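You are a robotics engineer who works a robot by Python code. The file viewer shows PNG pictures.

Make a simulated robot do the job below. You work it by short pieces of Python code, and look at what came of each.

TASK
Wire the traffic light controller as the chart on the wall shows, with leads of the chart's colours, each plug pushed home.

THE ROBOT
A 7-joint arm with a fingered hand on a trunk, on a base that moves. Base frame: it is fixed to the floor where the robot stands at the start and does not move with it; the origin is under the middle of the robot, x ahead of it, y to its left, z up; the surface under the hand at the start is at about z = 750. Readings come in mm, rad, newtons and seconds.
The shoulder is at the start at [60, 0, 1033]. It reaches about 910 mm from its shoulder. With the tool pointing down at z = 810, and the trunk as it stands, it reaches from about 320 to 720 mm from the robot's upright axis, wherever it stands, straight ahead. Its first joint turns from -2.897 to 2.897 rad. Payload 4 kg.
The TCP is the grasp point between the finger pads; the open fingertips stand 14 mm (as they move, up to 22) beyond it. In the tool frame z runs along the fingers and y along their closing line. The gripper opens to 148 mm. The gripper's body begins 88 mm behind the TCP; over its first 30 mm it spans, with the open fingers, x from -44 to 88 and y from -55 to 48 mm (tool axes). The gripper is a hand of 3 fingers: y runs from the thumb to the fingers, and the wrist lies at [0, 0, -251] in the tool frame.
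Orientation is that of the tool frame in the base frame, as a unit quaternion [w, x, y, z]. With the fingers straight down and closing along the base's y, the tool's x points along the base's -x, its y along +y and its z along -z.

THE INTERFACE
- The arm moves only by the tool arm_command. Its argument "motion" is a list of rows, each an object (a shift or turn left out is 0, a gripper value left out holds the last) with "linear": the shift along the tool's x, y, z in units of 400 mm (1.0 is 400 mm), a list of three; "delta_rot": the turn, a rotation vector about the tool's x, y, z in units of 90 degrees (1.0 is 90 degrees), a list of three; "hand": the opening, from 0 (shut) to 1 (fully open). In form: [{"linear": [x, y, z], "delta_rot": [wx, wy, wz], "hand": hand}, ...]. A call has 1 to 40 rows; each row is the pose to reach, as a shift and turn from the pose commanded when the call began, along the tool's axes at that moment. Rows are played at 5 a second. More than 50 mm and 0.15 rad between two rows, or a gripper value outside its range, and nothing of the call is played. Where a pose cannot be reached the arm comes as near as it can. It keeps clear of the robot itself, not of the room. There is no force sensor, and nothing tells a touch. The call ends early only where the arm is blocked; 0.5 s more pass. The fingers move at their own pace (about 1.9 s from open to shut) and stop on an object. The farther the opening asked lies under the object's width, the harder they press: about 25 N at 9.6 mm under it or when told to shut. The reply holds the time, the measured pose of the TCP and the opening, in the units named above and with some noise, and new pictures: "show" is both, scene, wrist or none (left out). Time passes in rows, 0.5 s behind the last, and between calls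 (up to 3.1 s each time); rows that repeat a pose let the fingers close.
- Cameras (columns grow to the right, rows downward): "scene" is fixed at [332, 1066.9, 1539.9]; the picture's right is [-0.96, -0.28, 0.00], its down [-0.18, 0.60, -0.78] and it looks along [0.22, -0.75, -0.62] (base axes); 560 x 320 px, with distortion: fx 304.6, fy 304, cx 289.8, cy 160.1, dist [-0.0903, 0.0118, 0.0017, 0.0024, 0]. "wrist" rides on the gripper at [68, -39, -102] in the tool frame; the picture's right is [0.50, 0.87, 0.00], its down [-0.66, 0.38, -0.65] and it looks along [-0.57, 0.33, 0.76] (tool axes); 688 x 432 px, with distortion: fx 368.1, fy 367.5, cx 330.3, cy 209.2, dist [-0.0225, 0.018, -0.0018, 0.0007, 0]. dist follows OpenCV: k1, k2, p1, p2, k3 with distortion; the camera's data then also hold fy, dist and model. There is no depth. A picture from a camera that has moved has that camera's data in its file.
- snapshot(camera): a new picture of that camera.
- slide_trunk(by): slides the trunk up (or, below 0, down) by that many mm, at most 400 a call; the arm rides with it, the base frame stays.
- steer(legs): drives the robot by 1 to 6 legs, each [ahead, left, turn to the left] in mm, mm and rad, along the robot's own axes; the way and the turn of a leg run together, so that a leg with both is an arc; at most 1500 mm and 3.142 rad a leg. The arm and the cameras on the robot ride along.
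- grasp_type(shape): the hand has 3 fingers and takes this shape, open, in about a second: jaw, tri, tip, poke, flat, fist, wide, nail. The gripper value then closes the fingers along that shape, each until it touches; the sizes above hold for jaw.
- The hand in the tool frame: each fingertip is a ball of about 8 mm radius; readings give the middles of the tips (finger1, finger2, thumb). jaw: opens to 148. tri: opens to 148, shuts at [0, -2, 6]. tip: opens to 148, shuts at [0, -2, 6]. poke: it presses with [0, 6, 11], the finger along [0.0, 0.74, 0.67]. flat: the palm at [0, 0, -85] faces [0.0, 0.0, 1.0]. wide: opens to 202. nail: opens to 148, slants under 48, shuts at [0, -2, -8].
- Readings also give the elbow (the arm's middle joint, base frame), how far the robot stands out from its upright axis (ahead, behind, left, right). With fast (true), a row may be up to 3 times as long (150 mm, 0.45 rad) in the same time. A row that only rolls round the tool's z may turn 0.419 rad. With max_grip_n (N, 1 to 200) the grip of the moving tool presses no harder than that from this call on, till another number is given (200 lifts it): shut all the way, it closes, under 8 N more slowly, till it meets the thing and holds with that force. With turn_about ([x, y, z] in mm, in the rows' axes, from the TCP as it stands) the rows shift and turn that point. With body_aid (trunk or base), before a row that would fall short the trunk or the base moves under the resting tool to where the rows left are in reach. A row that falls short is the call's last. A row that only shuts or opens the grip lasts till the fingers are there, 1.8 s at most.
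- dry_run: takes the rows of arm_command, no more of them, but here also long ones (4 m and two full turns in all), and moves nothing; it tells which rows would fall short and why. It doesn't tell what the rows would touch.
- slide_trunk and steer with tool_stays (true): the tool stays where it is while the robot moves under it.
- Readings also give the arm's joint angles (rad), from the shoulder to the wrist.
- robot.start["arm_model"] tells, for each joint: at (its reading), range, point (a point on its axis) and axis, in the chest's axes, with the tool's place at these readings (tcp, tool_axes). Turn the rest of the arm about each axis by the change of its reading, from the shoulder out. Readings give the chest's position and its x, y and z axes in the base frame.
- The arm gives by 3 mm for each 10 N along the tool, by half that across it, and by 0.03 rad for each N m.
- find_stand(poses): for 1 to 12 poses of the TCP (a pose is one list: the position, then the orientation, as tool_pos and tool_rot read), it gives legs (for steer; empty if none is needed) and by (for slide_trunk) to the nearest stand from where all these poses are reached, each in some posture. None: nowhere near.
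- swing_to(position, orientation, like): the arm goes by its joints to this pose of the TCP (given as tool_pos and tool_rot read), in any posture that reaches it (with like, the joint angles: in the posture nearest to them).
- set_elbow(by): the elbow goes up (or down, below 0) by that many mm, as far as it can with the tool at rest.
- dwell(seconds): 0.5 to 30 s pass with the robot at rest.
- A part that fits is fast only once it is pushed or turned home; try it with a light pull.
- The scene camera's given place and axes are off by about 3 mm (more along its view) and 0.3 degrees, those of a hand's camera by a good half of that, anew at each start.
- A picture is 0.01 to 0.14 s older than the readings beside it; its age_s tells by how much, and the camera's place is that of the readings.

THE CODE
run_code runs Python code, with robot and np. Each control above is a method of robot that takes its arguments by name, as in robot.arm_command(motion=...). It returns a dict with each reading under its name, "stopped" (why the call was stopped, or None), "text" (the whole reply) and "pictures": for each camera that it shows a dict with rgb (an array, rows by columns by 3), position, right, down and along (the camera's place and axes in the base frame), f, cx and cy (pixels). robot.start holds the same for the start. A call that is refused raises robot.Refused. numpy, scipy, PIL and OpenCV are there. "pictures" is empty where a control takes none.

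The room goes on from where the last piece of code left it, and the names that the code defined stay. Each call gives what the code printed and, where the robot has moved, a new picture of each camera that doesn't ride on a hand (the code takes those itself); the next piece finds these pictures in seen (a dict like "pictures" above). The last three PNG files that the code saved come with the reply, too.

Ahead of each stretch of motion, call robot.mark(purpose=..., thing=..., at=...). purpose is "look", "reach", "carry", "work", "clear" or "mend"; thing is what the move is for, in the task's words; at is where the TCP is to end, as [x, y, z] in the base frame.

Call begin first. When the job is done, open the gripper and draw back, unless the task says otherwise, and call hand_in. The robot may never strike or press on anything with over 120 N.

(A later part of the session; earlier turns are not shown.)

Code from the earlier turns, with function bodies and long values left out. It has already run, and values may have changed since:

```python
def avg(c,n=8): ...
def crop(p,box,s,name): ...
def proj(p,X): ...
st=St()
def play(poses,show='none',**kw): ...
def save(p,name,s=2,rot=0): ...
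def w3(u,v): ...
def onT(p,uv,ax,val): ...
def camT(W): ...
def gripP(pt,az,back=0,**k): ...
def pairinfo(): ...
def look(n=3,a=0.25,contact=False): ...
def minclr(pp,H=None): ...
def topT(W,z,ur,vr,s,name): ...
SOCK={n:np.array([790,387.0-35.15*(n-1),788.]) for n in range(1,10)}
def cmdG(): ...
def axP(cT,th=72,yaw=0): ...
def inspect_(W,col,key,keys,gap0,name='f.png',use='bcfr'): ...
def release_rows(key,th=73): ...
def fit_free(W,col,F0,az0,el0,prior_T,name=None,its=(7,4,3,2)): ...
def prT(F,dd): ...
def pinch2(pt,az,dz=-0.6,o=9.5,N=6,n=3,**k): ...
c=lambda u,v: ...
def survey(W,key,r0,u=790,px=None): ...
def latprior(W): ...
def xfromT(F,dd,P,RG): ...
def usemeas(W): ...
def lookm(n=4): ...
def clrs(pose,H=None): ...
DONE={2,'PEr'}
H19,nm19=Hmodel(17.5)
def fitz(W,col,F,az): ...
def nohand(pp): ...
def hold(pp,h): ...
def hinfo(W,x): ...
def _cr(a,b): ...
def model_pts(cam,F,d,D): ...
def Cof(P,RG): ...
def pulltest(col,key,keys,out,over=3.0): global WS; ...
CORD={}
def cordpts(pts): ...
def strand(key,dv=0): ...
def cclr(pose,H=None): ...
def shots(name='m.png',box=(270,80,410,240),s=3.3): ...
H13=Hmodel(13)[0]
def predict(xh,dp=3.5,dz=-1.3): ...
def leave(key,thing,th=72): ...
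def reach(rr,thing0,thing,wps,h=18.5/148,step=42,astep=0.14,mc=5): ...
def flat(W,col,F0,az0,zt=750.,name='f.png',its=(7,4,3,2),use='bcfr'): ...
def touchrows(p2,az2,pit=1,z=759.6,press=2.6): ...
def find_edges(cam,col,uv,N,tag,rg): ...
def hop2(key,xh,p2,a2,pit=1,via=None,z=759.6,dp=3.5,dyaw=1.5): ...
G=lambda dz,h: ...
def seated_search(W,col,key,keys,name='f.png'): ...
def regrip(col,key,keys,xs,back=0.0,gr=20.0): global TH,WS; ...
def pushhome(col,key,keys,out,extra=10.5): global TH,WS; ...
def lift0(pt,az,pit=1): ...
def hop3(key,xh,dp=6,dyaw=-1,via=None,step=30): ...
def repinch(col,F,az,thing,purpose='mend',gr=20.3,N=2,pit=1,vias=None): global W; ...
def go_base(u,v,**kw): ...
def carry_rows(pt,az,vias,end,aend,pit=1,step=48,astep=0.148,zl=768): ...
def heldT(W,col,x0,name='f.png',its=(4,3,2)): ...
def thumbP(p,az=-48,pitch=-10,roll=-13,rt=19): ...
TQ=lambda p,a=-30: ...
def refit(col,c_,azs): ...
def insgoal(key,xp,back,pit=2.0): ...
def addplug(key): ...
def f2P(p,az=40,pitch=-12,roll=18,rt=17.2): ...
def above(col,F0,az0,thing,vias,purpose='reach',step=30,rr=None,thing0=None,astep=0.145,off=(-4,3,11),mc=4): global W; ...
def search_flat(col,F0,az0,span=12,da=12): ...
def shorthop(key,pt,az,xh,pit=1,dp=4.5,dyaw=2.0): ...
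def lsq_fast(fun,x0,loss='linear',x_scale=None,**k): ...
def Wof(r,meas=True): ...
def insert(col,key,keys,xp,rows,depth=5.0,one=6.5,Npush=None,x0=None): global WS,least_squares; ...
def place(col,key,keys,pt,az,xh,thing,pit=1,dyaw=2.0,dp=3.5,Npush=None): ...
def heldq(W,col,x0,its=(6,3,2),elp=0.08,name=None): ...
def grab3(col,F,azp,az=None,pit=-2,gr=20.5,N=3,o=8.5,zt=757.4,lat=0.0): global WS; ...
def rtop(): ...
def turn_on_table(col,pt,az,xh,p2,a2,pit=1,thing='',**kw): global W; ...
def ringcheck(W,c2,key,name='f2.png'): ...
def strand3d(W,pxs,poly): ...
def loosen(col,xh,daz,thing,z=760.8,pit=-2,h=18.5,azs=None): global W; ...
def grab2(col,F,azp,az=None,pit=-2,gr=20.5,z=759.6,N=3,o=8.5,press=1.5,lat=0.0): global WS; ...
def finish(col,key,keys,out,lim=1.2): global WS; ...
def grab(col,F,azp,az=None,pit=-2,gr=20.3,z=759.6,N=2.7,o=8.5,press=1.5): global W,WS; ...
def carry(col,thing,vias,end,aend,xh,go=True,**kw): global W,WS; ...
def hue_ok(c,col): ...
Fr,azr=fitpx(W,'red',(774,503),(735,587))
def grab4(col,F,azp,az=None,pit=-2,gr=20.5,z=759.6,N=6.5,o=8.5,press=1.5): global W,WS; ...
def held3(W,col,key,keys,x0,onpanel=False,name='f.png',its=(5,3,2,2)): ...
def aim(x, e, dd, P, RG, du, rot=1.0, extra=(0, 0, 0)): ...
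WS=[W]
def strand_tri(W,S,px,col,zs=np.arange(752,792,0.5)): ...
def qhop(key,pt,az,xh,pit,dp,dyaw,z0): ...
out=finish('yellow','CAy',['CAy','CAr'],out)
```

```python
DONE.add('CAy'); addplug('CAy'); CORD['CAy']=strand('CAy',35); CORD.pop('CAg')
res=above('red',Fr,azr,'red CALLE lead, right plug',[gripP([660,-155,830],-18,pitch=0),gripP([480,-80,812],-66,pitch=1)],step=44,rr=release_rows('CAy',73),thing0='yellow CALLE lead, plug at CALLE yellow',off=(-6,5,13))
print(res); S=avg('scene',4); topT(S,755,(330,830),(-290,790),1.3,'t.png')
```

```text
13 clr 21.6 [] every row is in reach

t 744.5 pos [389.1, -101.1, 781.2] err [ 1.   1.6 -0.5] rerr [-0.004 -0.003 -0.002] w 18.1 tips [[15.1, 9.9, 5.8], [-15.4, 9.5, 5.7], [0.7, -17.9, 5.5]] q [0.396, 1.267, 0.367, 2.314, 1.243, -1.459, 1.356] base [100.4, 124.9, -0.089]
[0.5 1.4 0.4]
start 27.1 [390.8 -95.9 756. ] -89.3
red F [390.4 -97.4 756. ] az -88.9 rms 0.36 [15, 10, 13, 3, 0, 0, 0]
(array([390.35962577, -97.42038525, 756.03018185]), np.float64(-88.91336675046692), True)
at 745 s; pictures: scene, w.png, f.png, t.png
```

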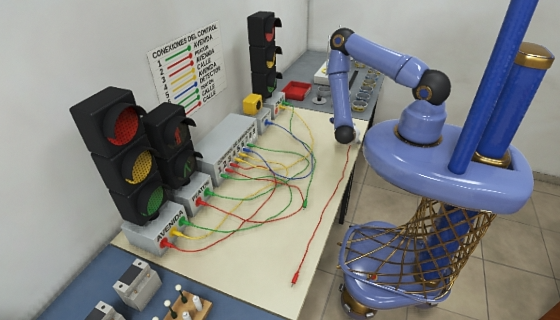

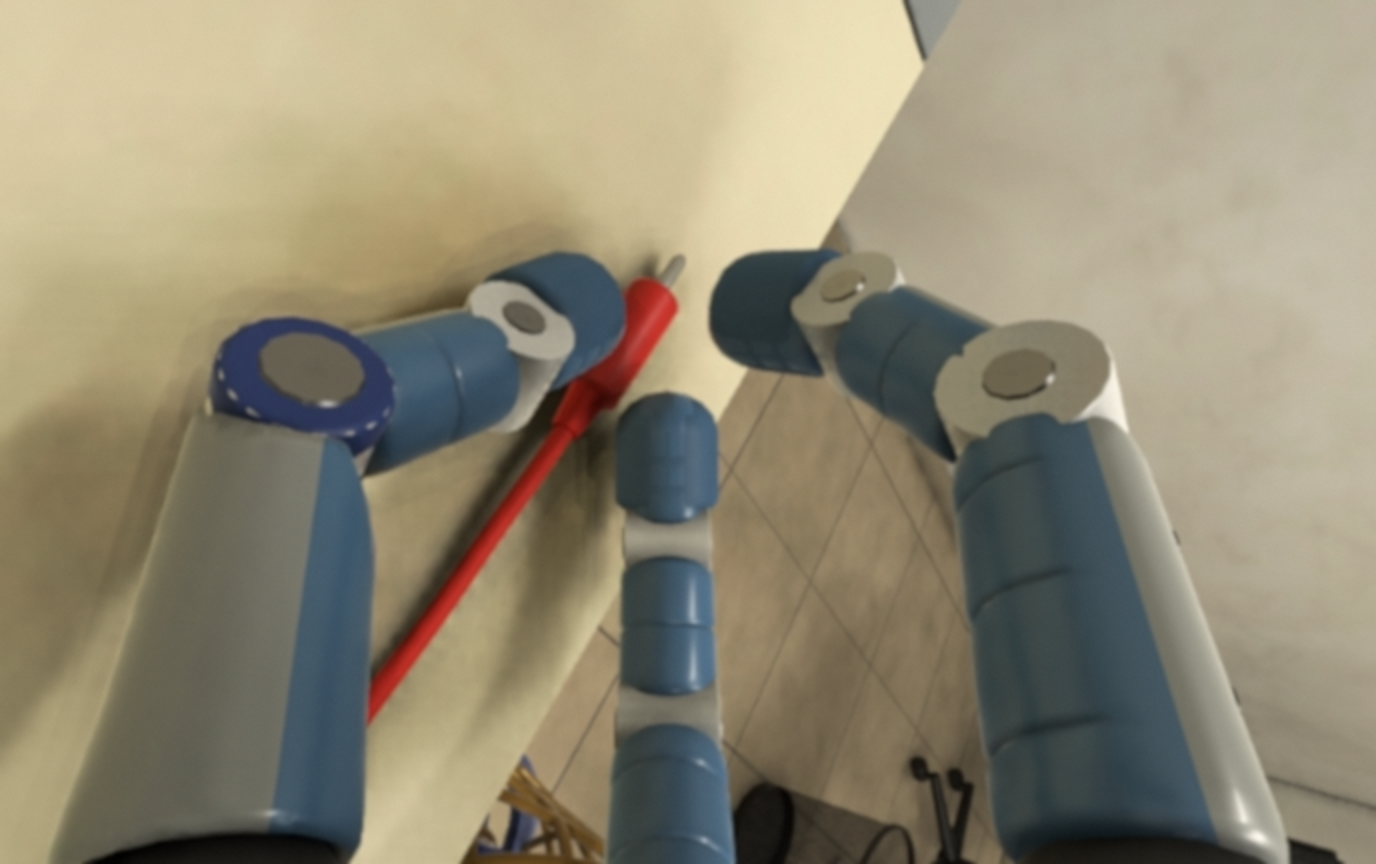

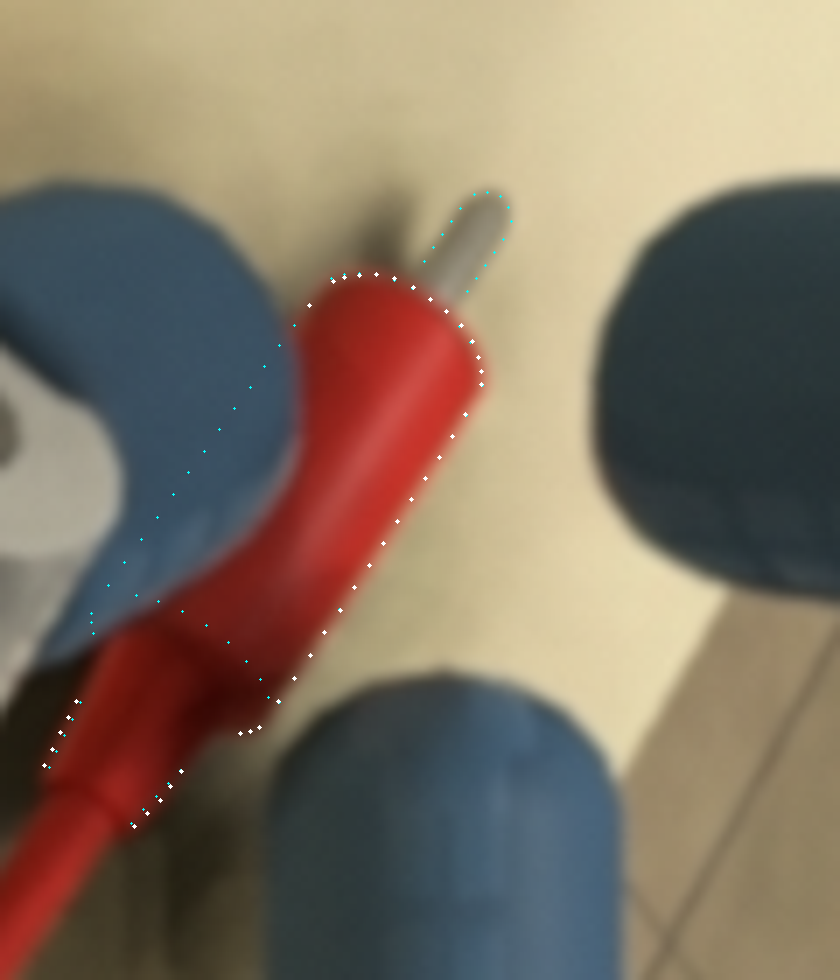

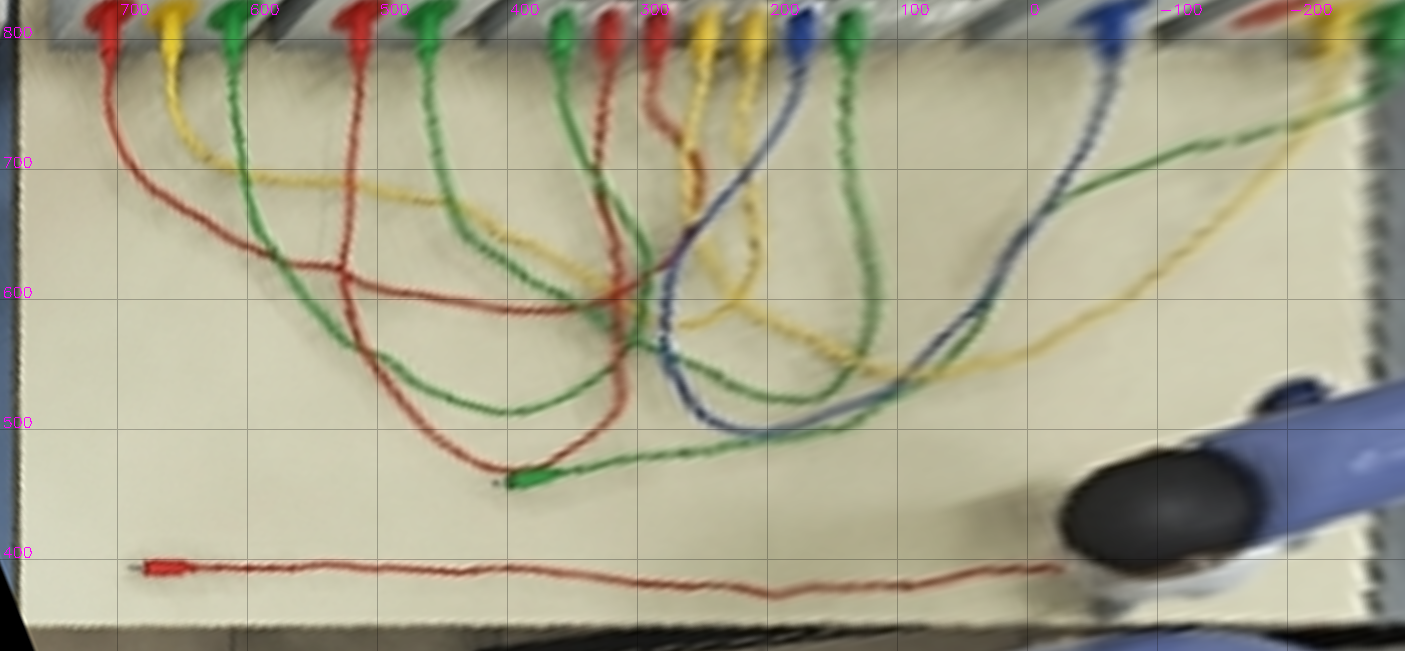

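```python
F,az,ok=res
robot.mark(purpose='reach',thing='red CALLE lead, right plug',at=gripP([390,-77,759.6],az,pitch=-2)[0].round(0).tolist())
pt,xh,ok=grab('red',F,az,gr=20.3,N=4)
print(ok)
CORD['CAy']=cordpts([[752,-178.3,788],[735,-176,787],[715,-168,782],[690,-153,774],[660,-130,765],[625,-98,756],[590,-62,753],[550,10,753]])
CORD['CAg']=cordpts([[752,-224,788],[745,-223,787],[734,-218,784],[726,-205,776],[721,-188,766],[717,-163,758],[712,-130,753],[700,-90,752],[678,-30,752]])
CORD['DET']=cordpts([[752,-17,788],[735,-15,786],[715,-10,780],[690,-3,770],[660,8,759],[620,25,753]])
VG=[(430,-98,772,-70),(520,-104,781,-42),(620,-98,788,-30),(712,-112,786,-26),(742,-120,773,-26)]
_=carry('red','',VG,(750,-122),-26,xh,go=False,pit=-2,step=56,astep=0.22)
```

```text
down 745.6 w 17.9 sep 30.5 top [14.4, -1.0, 20.8] f2 [-0.6, -15.9, -1.2] th [-0.4, 14.5, -1.4]
shut 746.7 w 13.2 sep 23.4 top [7.7, 0.9, 16.0] f2 [1.5, -12.6, 1.5] th [-0.3, 10.7, 0.7] [-0.6 -0.4  0.5] [10.4 13.6 12.7]
F [18.36  0.09 -1.33] az,el [3.5 2. ] [] sd [0.38 0.28 0.41] [0.8 1.3] rms 0.42 [9, 10, 7, 3, 0, 0, 0] {'b': -0.18, 'c': -0.35, 'f': -0.0, 'r': 0.21}
   axis at pair [ 0.6 -1.  -2. ] h 3.0
True
12 20.4 [(10, {'CAy': (3.5, 'f2'), 'CAg': (6.0, 'f2')}), (11, {'CAy': (2.5, 'f2'), 'CAg': (2.9, 'f2')})]
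every row is in reach

every row is in reach
fingertips at the last pose, as now bent (base frame): [[744.0, -191.0, 775.0], [731.0, -198.0, 761.0], [742.0, -177.0, 760.0]]
at 747 s; pictures: scene, f.png, w.png
```

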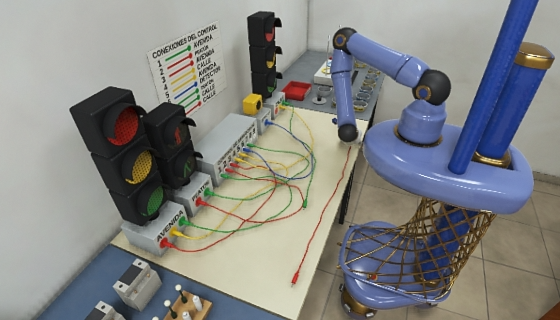

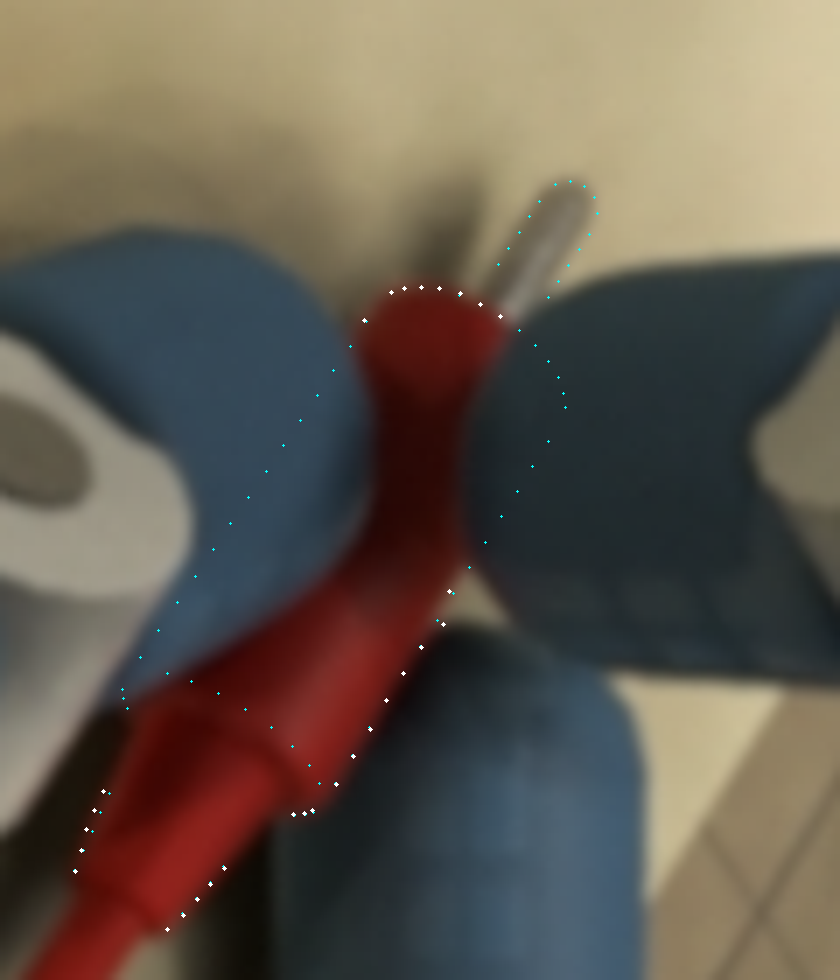

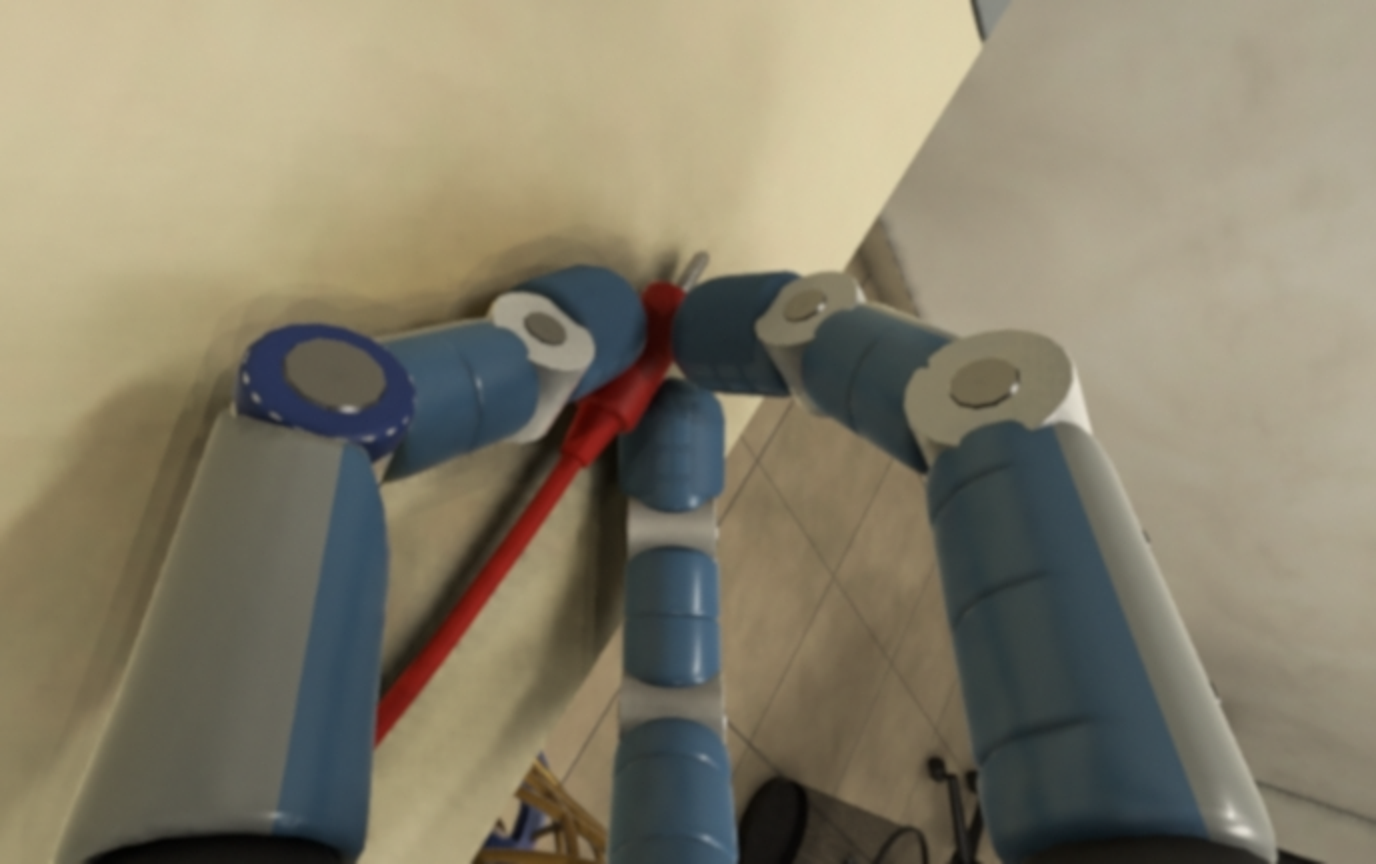

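```python
xh2=carry('red','red CALLE lead, plug to CALLE red',VG,(750,-120),-26,xh,pit=-2,step=58,astep=0.24)
S=avg('scene',4); topT(S,755,(330,830),(-290,790),1.3,'t.png')
```

```text
11 20.4 [(9, {'CAy': (5.1, 'f2'), 'CAg': (6.3, 'f2')}), (10, {'CAy': (4.0, 'f2'), 'CAg': (3.2, 'f2')})]
every row is in reach

749.4 w 12.0 sep 23.0 top [7.0, 0.4, 14.5] f2 [0.6, -11.1, -0.6] th [0.6, 11.9, -0.7] [ 0.1 -2.1  1.3]
F [18.82 -0.69 -3.31] az,el [0.5 2.1] [] sd [0.4  0.27 0.37] [1.2 2. ] rms 0.2 [8, 10, 7, 3, 0, 0, 0] {'b': -0.12, 'c': 0.0, 'f': -0.0, 'r': -0.01}
   axis at pair [ 0.6 -0.8 -4. ] h 3.3
True
at 749 s; pictures: scene, w.png, f.png, t.png
```

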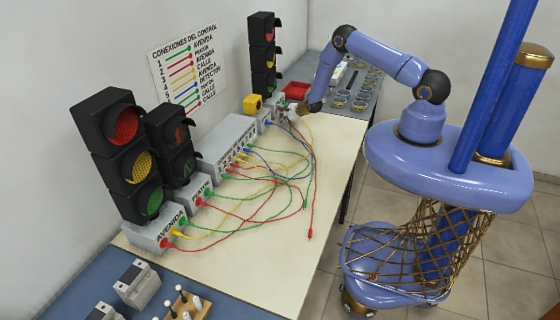

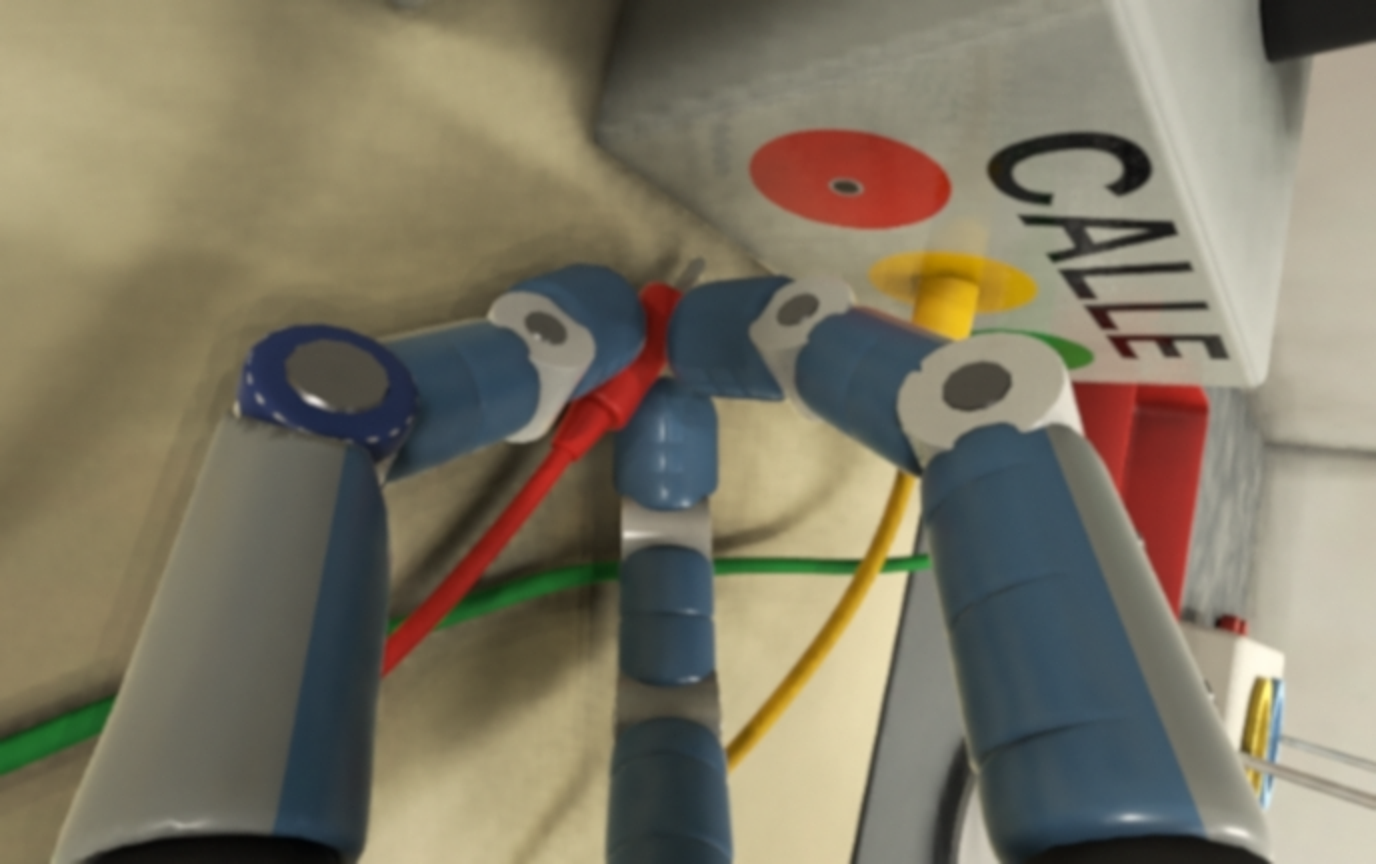

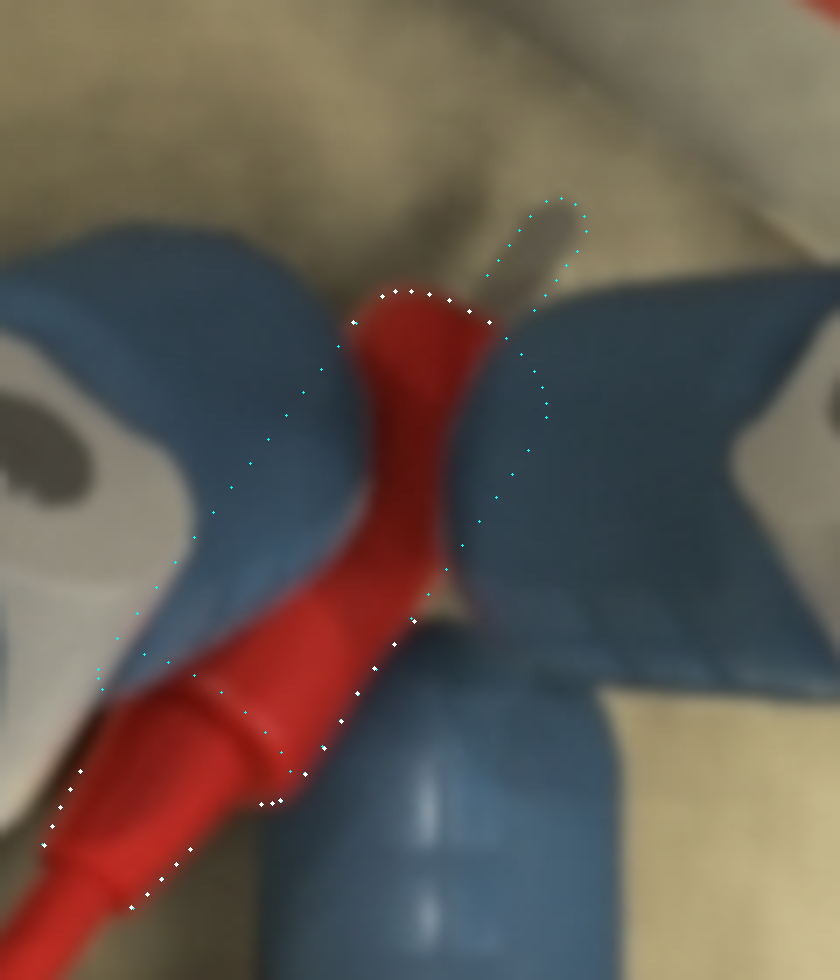

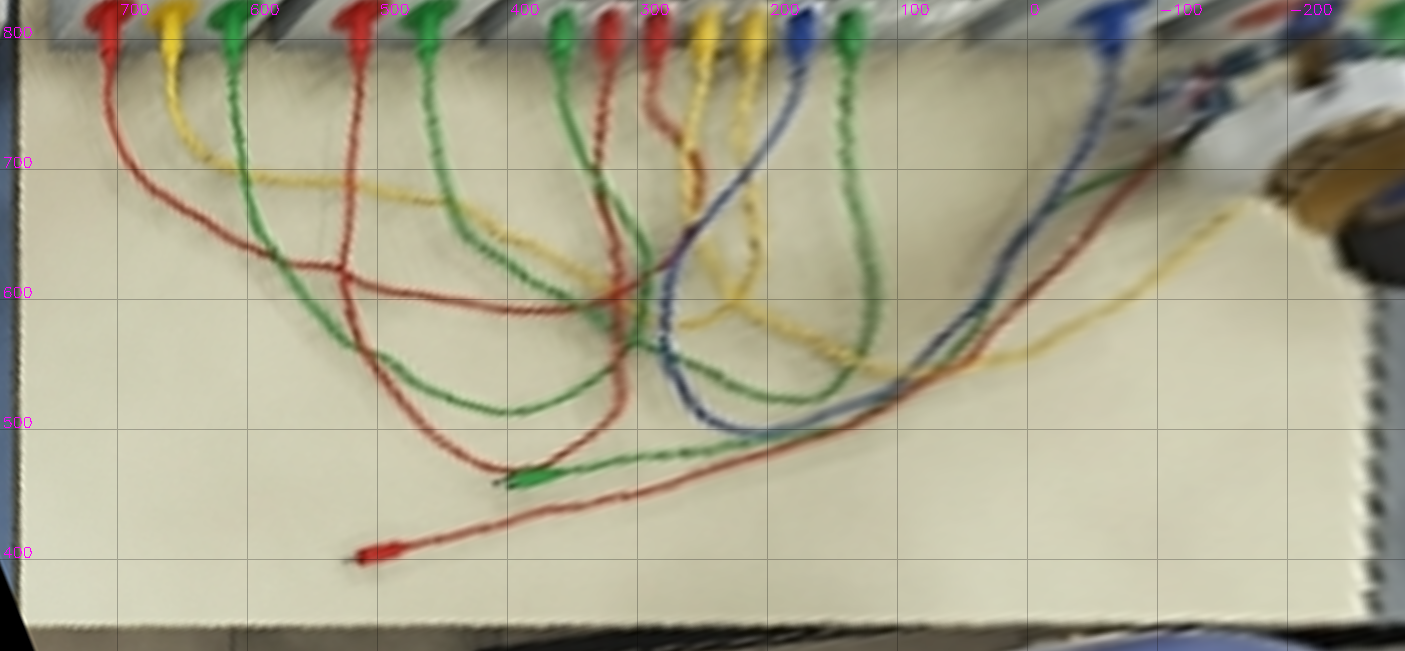

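```python
pt=np.array([750,-120,759.6]); az=-26
r=play([gripP(pt+[0,0,-1.6],az,pitch=-2)+(8.5/148,)],show='wrist',max_grip_n=7); W=Wof(r); print(r['time_s'],pairinfo(),rtop(),W['res'].round(1)); x0=xh2.copy(); x0[2]+=1.5
x,ok=heldq(W,'red',x0,name='f.png',elp=0.025,its=(6,3,2)); hinfo(W,x)
cr_,r_=survey(W,'CAr',17.15,px=proj(camT(W),[SOCK['CAr']])[0])
LIFT=(1.12,0.06); PYAW=-4; _=qhop('CAr',pt,az,x,-2,2.0,-1.5,cmdG()[0][2])
```

```text
750.0 w 11.2 sep 22.5 top [8.7, -0.4, 14.7] f2 [1.7, -11.0, 1.6] th [-0.0, 11.4, -0.0] [ 9.8 12.  13.5] [-0.2 -1.8  2.4]
F [18.86 -0.61 -1.66] az,el [0.8 2.3] [] sd [0.35 0.26 0.36] [0.8 1.2] rms 0.21 [9, 10, 7, 3, 0, 0, 0] {'b': -0.06, 'c': -0.09, 'f': -0.01, 'r': -0.0}
   axis at pair [ 0.8 -0.9 -2.4] h 3.2
CAr [ 790.   -136.06  789.23] r 17.39 36 rms 0.77 cam [725.5 -34.4 860. ]
5 clr 17.7 turn 22.7 dist 10 [{'CAy': (3.2, 'f2'), 'CAg': (4.0, 'f2')}, {'CAy': (4.7, 'f2')}, {'CAy': (9.9, 'f2')}, {'CAy': (10.8, 'f2')}, {'CAy': (10.6, 'f2')}] plug-cord [30.1, 30.8, 35.0, 39.6, 39.2] every row is in reach
at 750 s; pictures: scene, f.png
```

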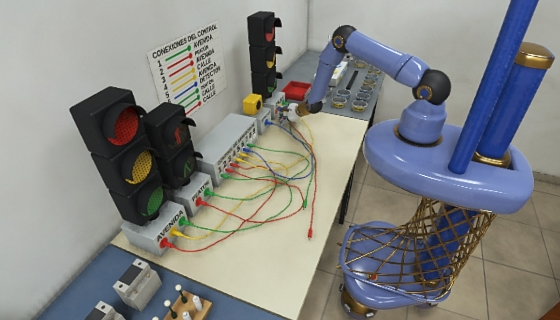

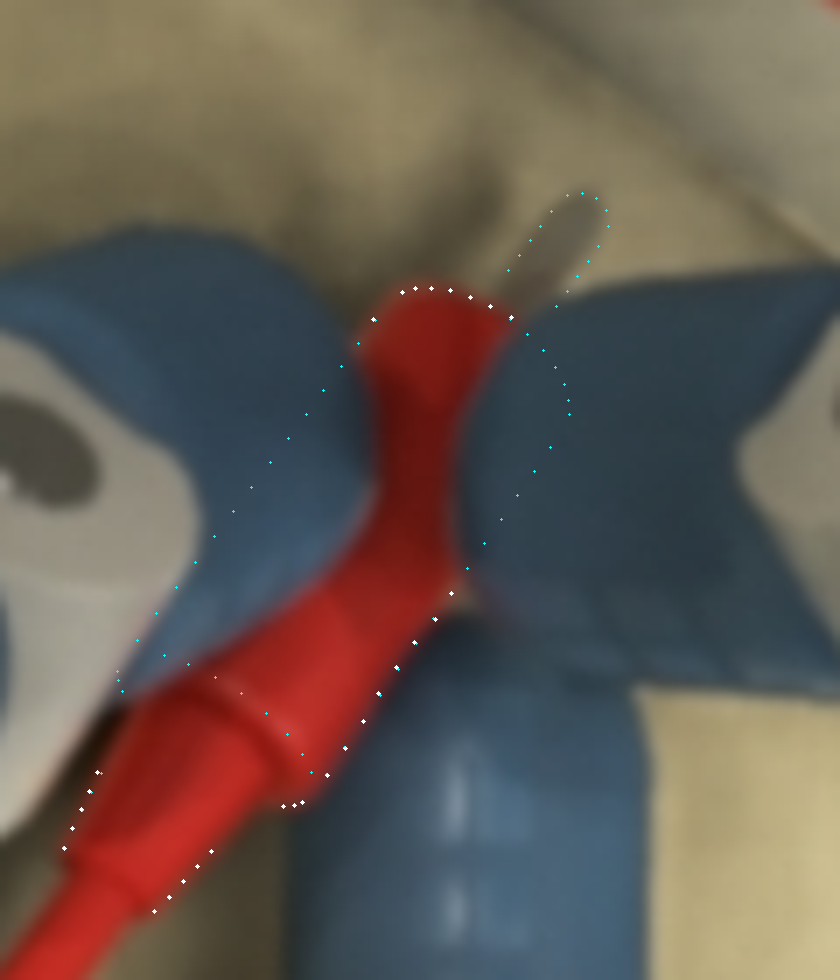

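```python
SOCK['CAr']=np.array([790,-133.6,788.6]); xh=x.copy(); xh[2]-=0.7; PYAW=-4
out=place('red','CAr',['CAr'],pt,az,xh,'red CALLE lead, plug to CALLE red',pit=-2,dyaw=-1.5,dp=2.0)
```

```text
5 clr 17.7 turn 22.7 dist 10 [{'CAy': (3.2, 'f2'), 'CAg': (4.1, 'f2')}, {'CAy': (4.9, 'f2')}, {'CAy': (10.2, 'f2')}, {'CAy': (11.2, 'f2')}, {'CAy': (10.9, 'f2')}] plug-cord [30.0, 30.6, 34.9, 39.0, 38.6] every row is in reach

751.6 w 11.0 sep 22.5 top [3.4, -0.0, 12.5] f2 [2.2, -11.6, 4.0] th [0.7, 10.6, 1.3]
F [20.06 -1.35 -1.38] az,el [1.8 4. ] [] sd [0.29 0.24 0.39] [1.1 1.6] rms 0.37 [4, 9, 7, 3, 0, 0, 0] {'b': 0.41, 'c': 0.19, 'f': -0.05, 'r': -0.36}
   axis at pair [ 1.5 -1.9 -2.7] h 5.3
holes ['CAr'] rings {'CAr': 27} shift [ 0.1   0.4  -0.57] rot [ 0.9  1.2 -0.4] [] rms 0.53
tip rel socket [-4.04 -0.54 -0.78] plug yaw,pitch [-1.7  0.7]
drift [0.1 0.2]
753.0 w 9.3 sep 20.3 top [10.1, -0.5, 15.7] f2 [1.6, -9.6, 1.0] th [0.7, 10.6, 1.3]
start 0.1 (10, 15, -6)
holes [] rings {'CAr': 18} shift [-0.13  0.63 -0.09] rot [ 0.8  0.9 -0.1] [] rms 0.12
F [19.78 -2.01 -1.39] az,el [1.2 8.7] [] sd [5.95 1.63 2.05] [ 9.5 10.8] rms nan [0, 0, 0, 0, 0, 0, 0] {}
GAP 9.78 yaw,pitch [-2.2  5.3] pair mid - axis [-0.   2.9  5.4] pair rel socket [-28.    4.    2.7]
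lag [ 0.49 -0.35 -2.46]
at 753 s; pictures: scene, m.png, w.png, f.png
```

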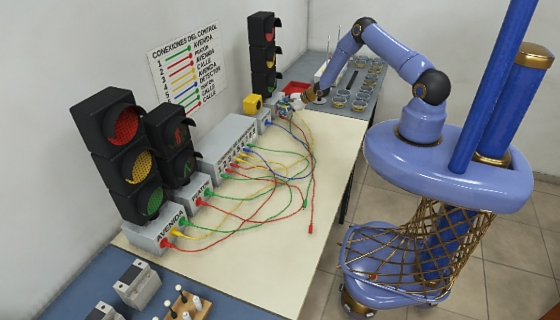

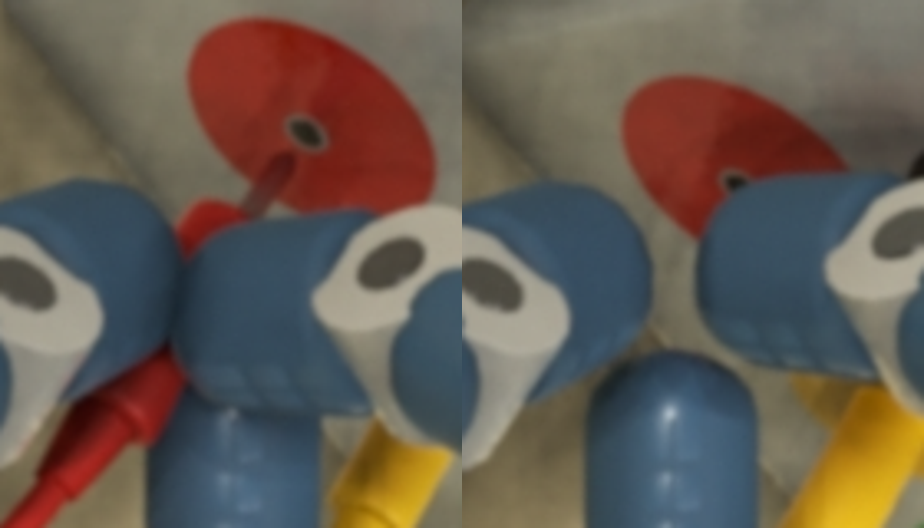

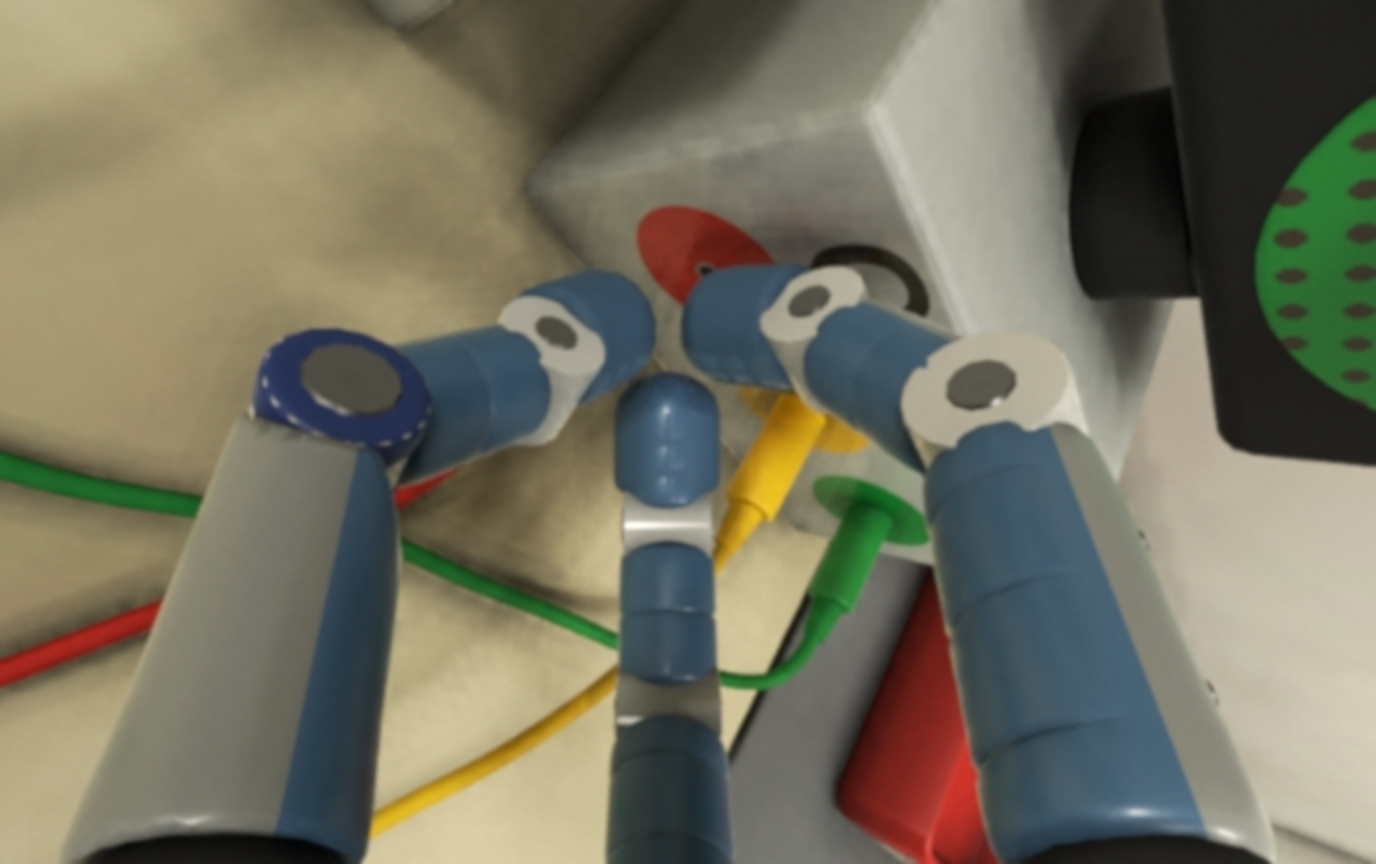

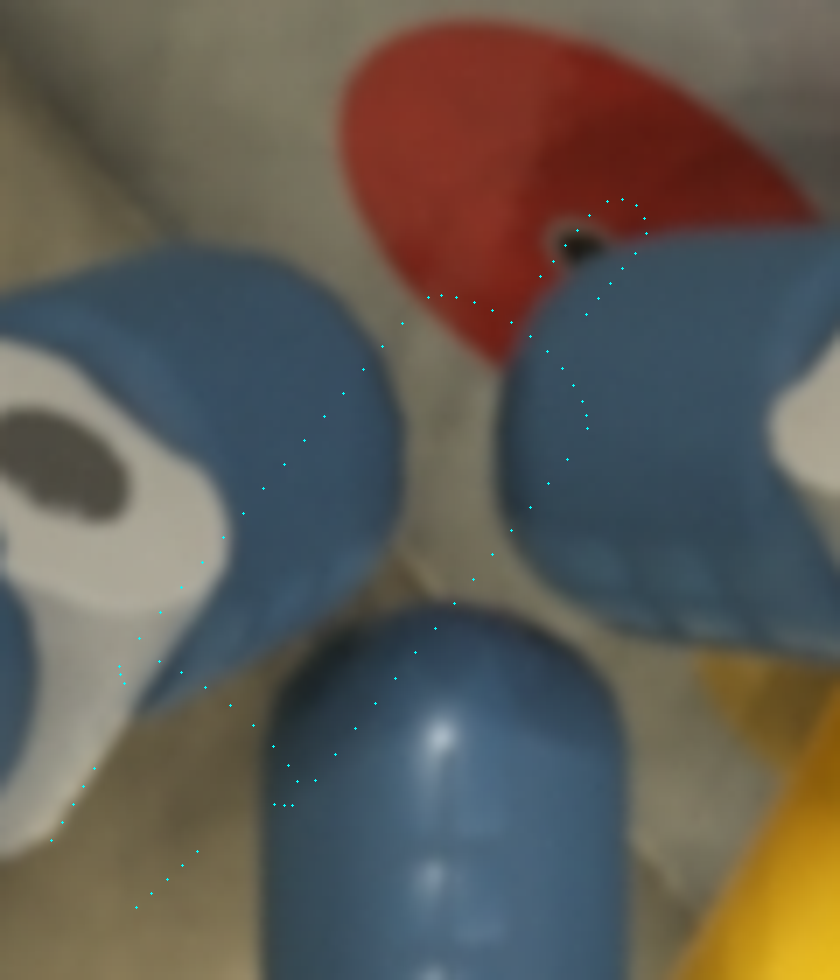

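```python
W=look(3)
cp=onT(W,[w3(*p) for p in ((3,672),(158,613),(402,497),(440,479))],2,755); print(cp.round(1))
S=avg('scene',6); topT(S,755,(600,830),(-260,60),3.5,'t.png')
crop(W,(180,130,380,300),5,'m.png')
```

```text
[[ 669.6  -93.3  755. ]
 [ 685.2 -104.8  755. ]
 [ 722.9 -126.9  755. ]
 [ 730.3 -131.3  755. ]]
at 753 s; pictures: t.png, m.png
```

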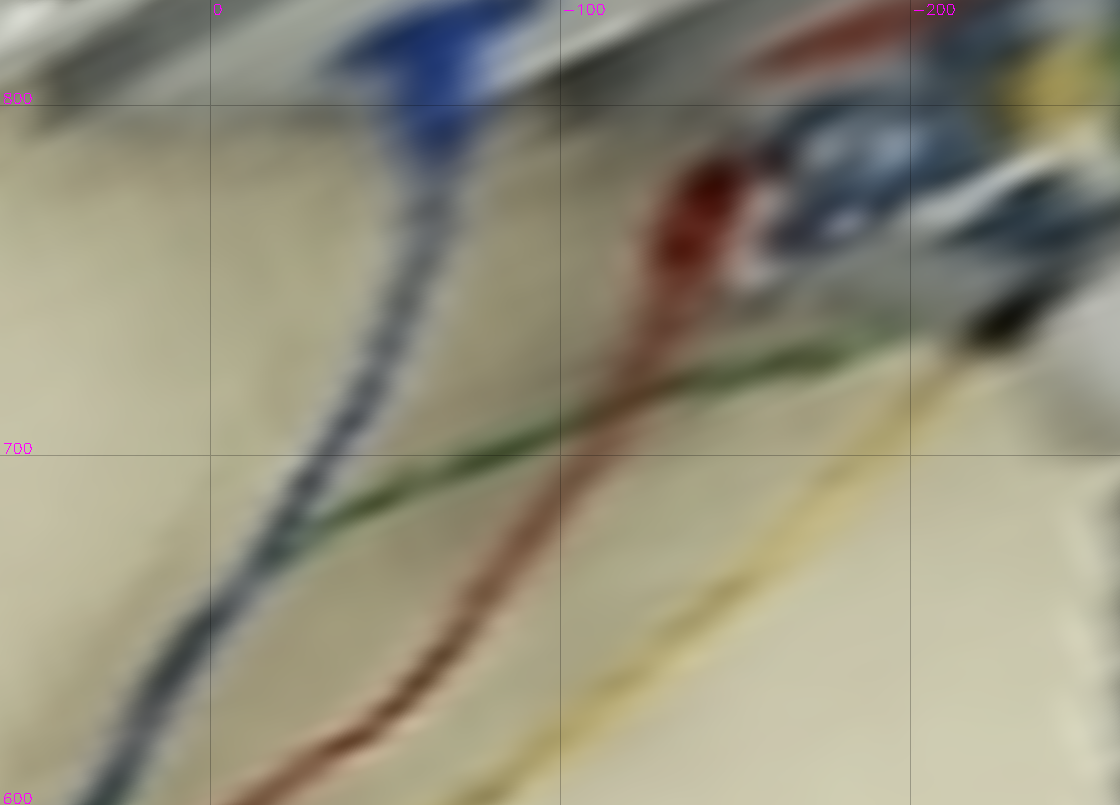

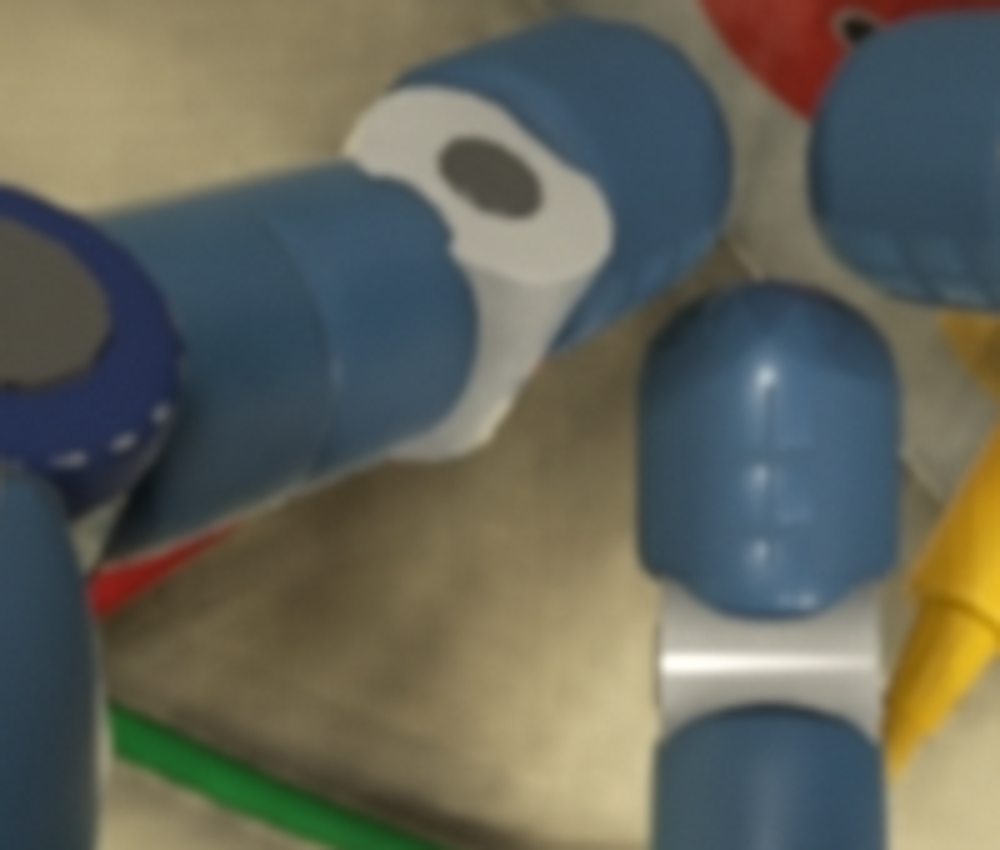

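```python
for a in (-20,-26): 
    g=gripP([757,-139.5,759.6],a,pitch=-2); print(a,minclr([g],H19),cclr(g))
res=above('red',[776,-147,756],-23,'red CALLE lead, fallen plug',[gripP([754,-131,783],-15,pitch=1)],purpose='mend',step=14,off=(-5,5,13))
print(res)
```

```text
-20 10.4 {'CAy': (-8.4, 'f2'), 'CAg': (-1.4, 'f2')}
-26 11.1 {'CAy': (-10.1, 'f2'), 'CAg': (-1.0, 'f2')}
4 clr 8.3 [{'CAy': (6.6, 'f2')}, {'CAy': (1.8, 'f2')}, {'CAy': (-1.5, 'f2')}, {'CAy': (-2.9, 'f2'), 'CAg': (10.2, 'f2')}] every row is in reach

t 754.4 pos [740.7, -197.4, 779.8] err [ 0.4 -1.1 -1.9] rerr [ 0.002 -0.005  0.002] w 17.8 tips [[15.4, 8.1, 5.5], [-14.9, 8.0, 5.7], [-0.7, -16.6, 6.0]] q [0.473, 1.232, 0.077, 1.641, -0.009, -0.726, 0.967] base [100.4, 124.9, -0.089]
[ 0.1 -0.6 -0.3]
start 30.5 [ 773.5 -142.7  756. ] -17
red F [ 773.6 -143.7  756. ] az -19.0 rms 0.25 [14, 10, 9, 3, 0, 0, 0]
(array([ 773.63536745, -143.73760705,  756.02960462]), np.float64(-19.042040627905603), True)
at 754 s; pictures: scene, w.png, f.png
```

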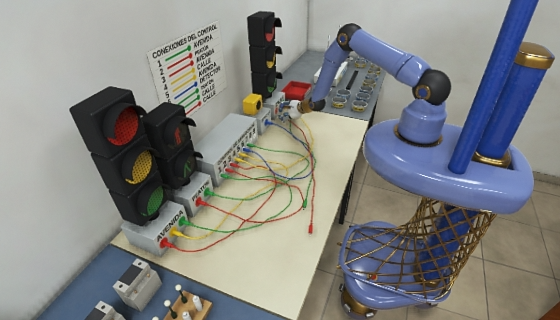

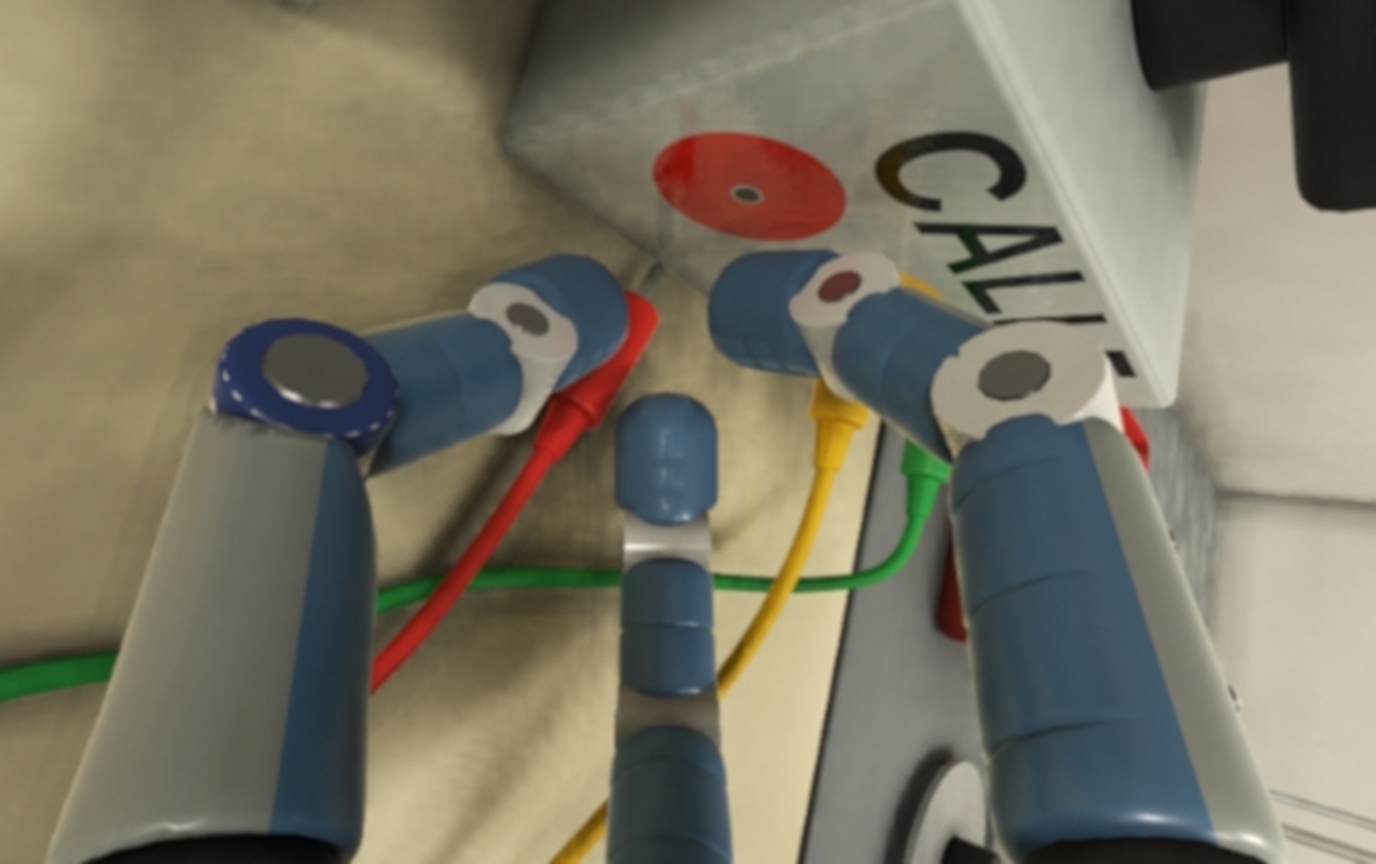

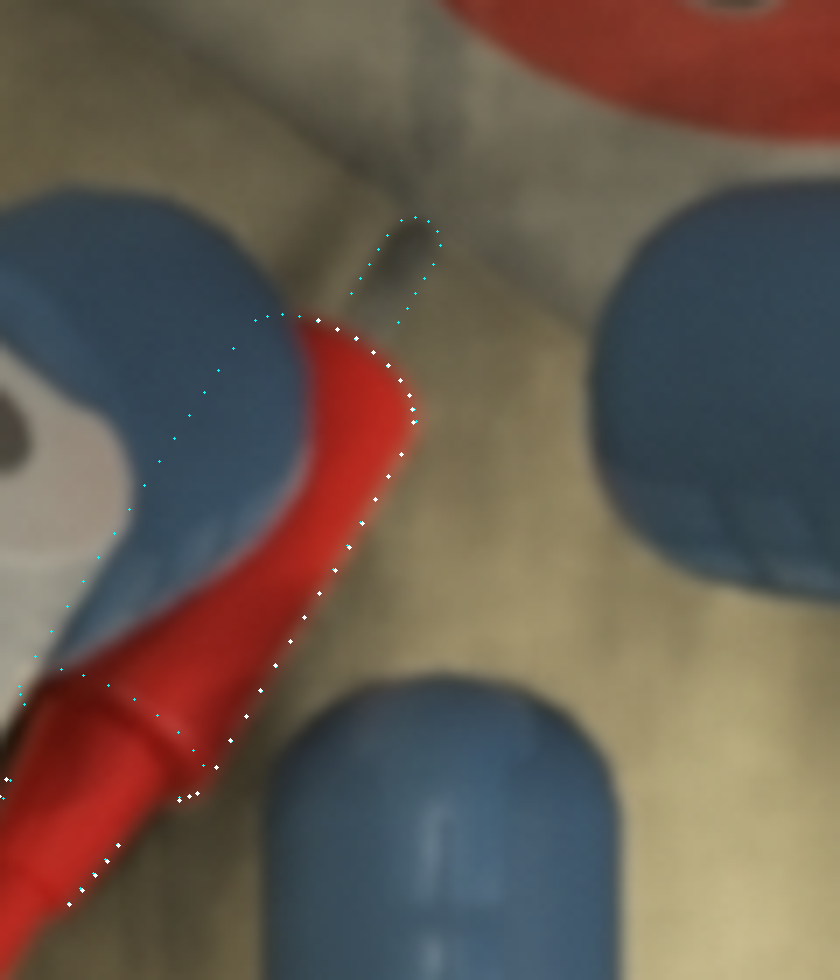

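```python
F,az,ok=res
robot.mark(purpose='mend',thing='red CALLE lead, fallen plug',at=gripP([754,-137,759.6],az,pitch=-2)[0].round(0).tolist())
pt,xh,ok=grab('red',F,az,gr=20.6,N=3.8)
print(ok); PYAW=-3; _=qhop('CAr',pt,az,xh,-2,2.0,-1,cmdG()[0][2])
```

```text
down 755.2 w 17.8 sep 28.4 top [13.8, 0.7, 20.4] f2 [-0.8, -14.4, -1.5] th [-0.5, 14.0, -1.7]
shut 756.3 w 11.9 sep 23.4 top [6.0, -0.1, 13.9] f2 [0.9, -12.2, 0.8] th [0.4, 11.2, 0.5] [ 0.8 -0.2  1.4] [ 7.6 13.6 13. ]
F [20.43 -1.92 -0.9 ] az,el [-1.2  0.9] [] sd [0.33 0.25 0.38] [0.8 1.2] rms 0.2 [7, 10, 5, 3, 0, 0, 0] {'b': -0.16, 'c': -0.14, 'f': 0.06, 'r': 0.24}
   axis at pair [ 0.6 -1.5 -1.2] h 1.9
True
5 clr 17.6 turn 18.3 dist 8 [{'CAy': (-11.6, 'f2'), 'CAg': (1.5, 'f2')}, {'CAy': (-5.0, 'f2')}, {'CAy': (4.5, 'f2')}, {'CAy': (7.9, 'f2')}, {'CAy': (8.0, 'f2')}] plug-cord [30.8, 31.0, 34.7, 36.5, 37.9] every row is in reach
at 756 s; pictures: scene, f.png, w.png
```

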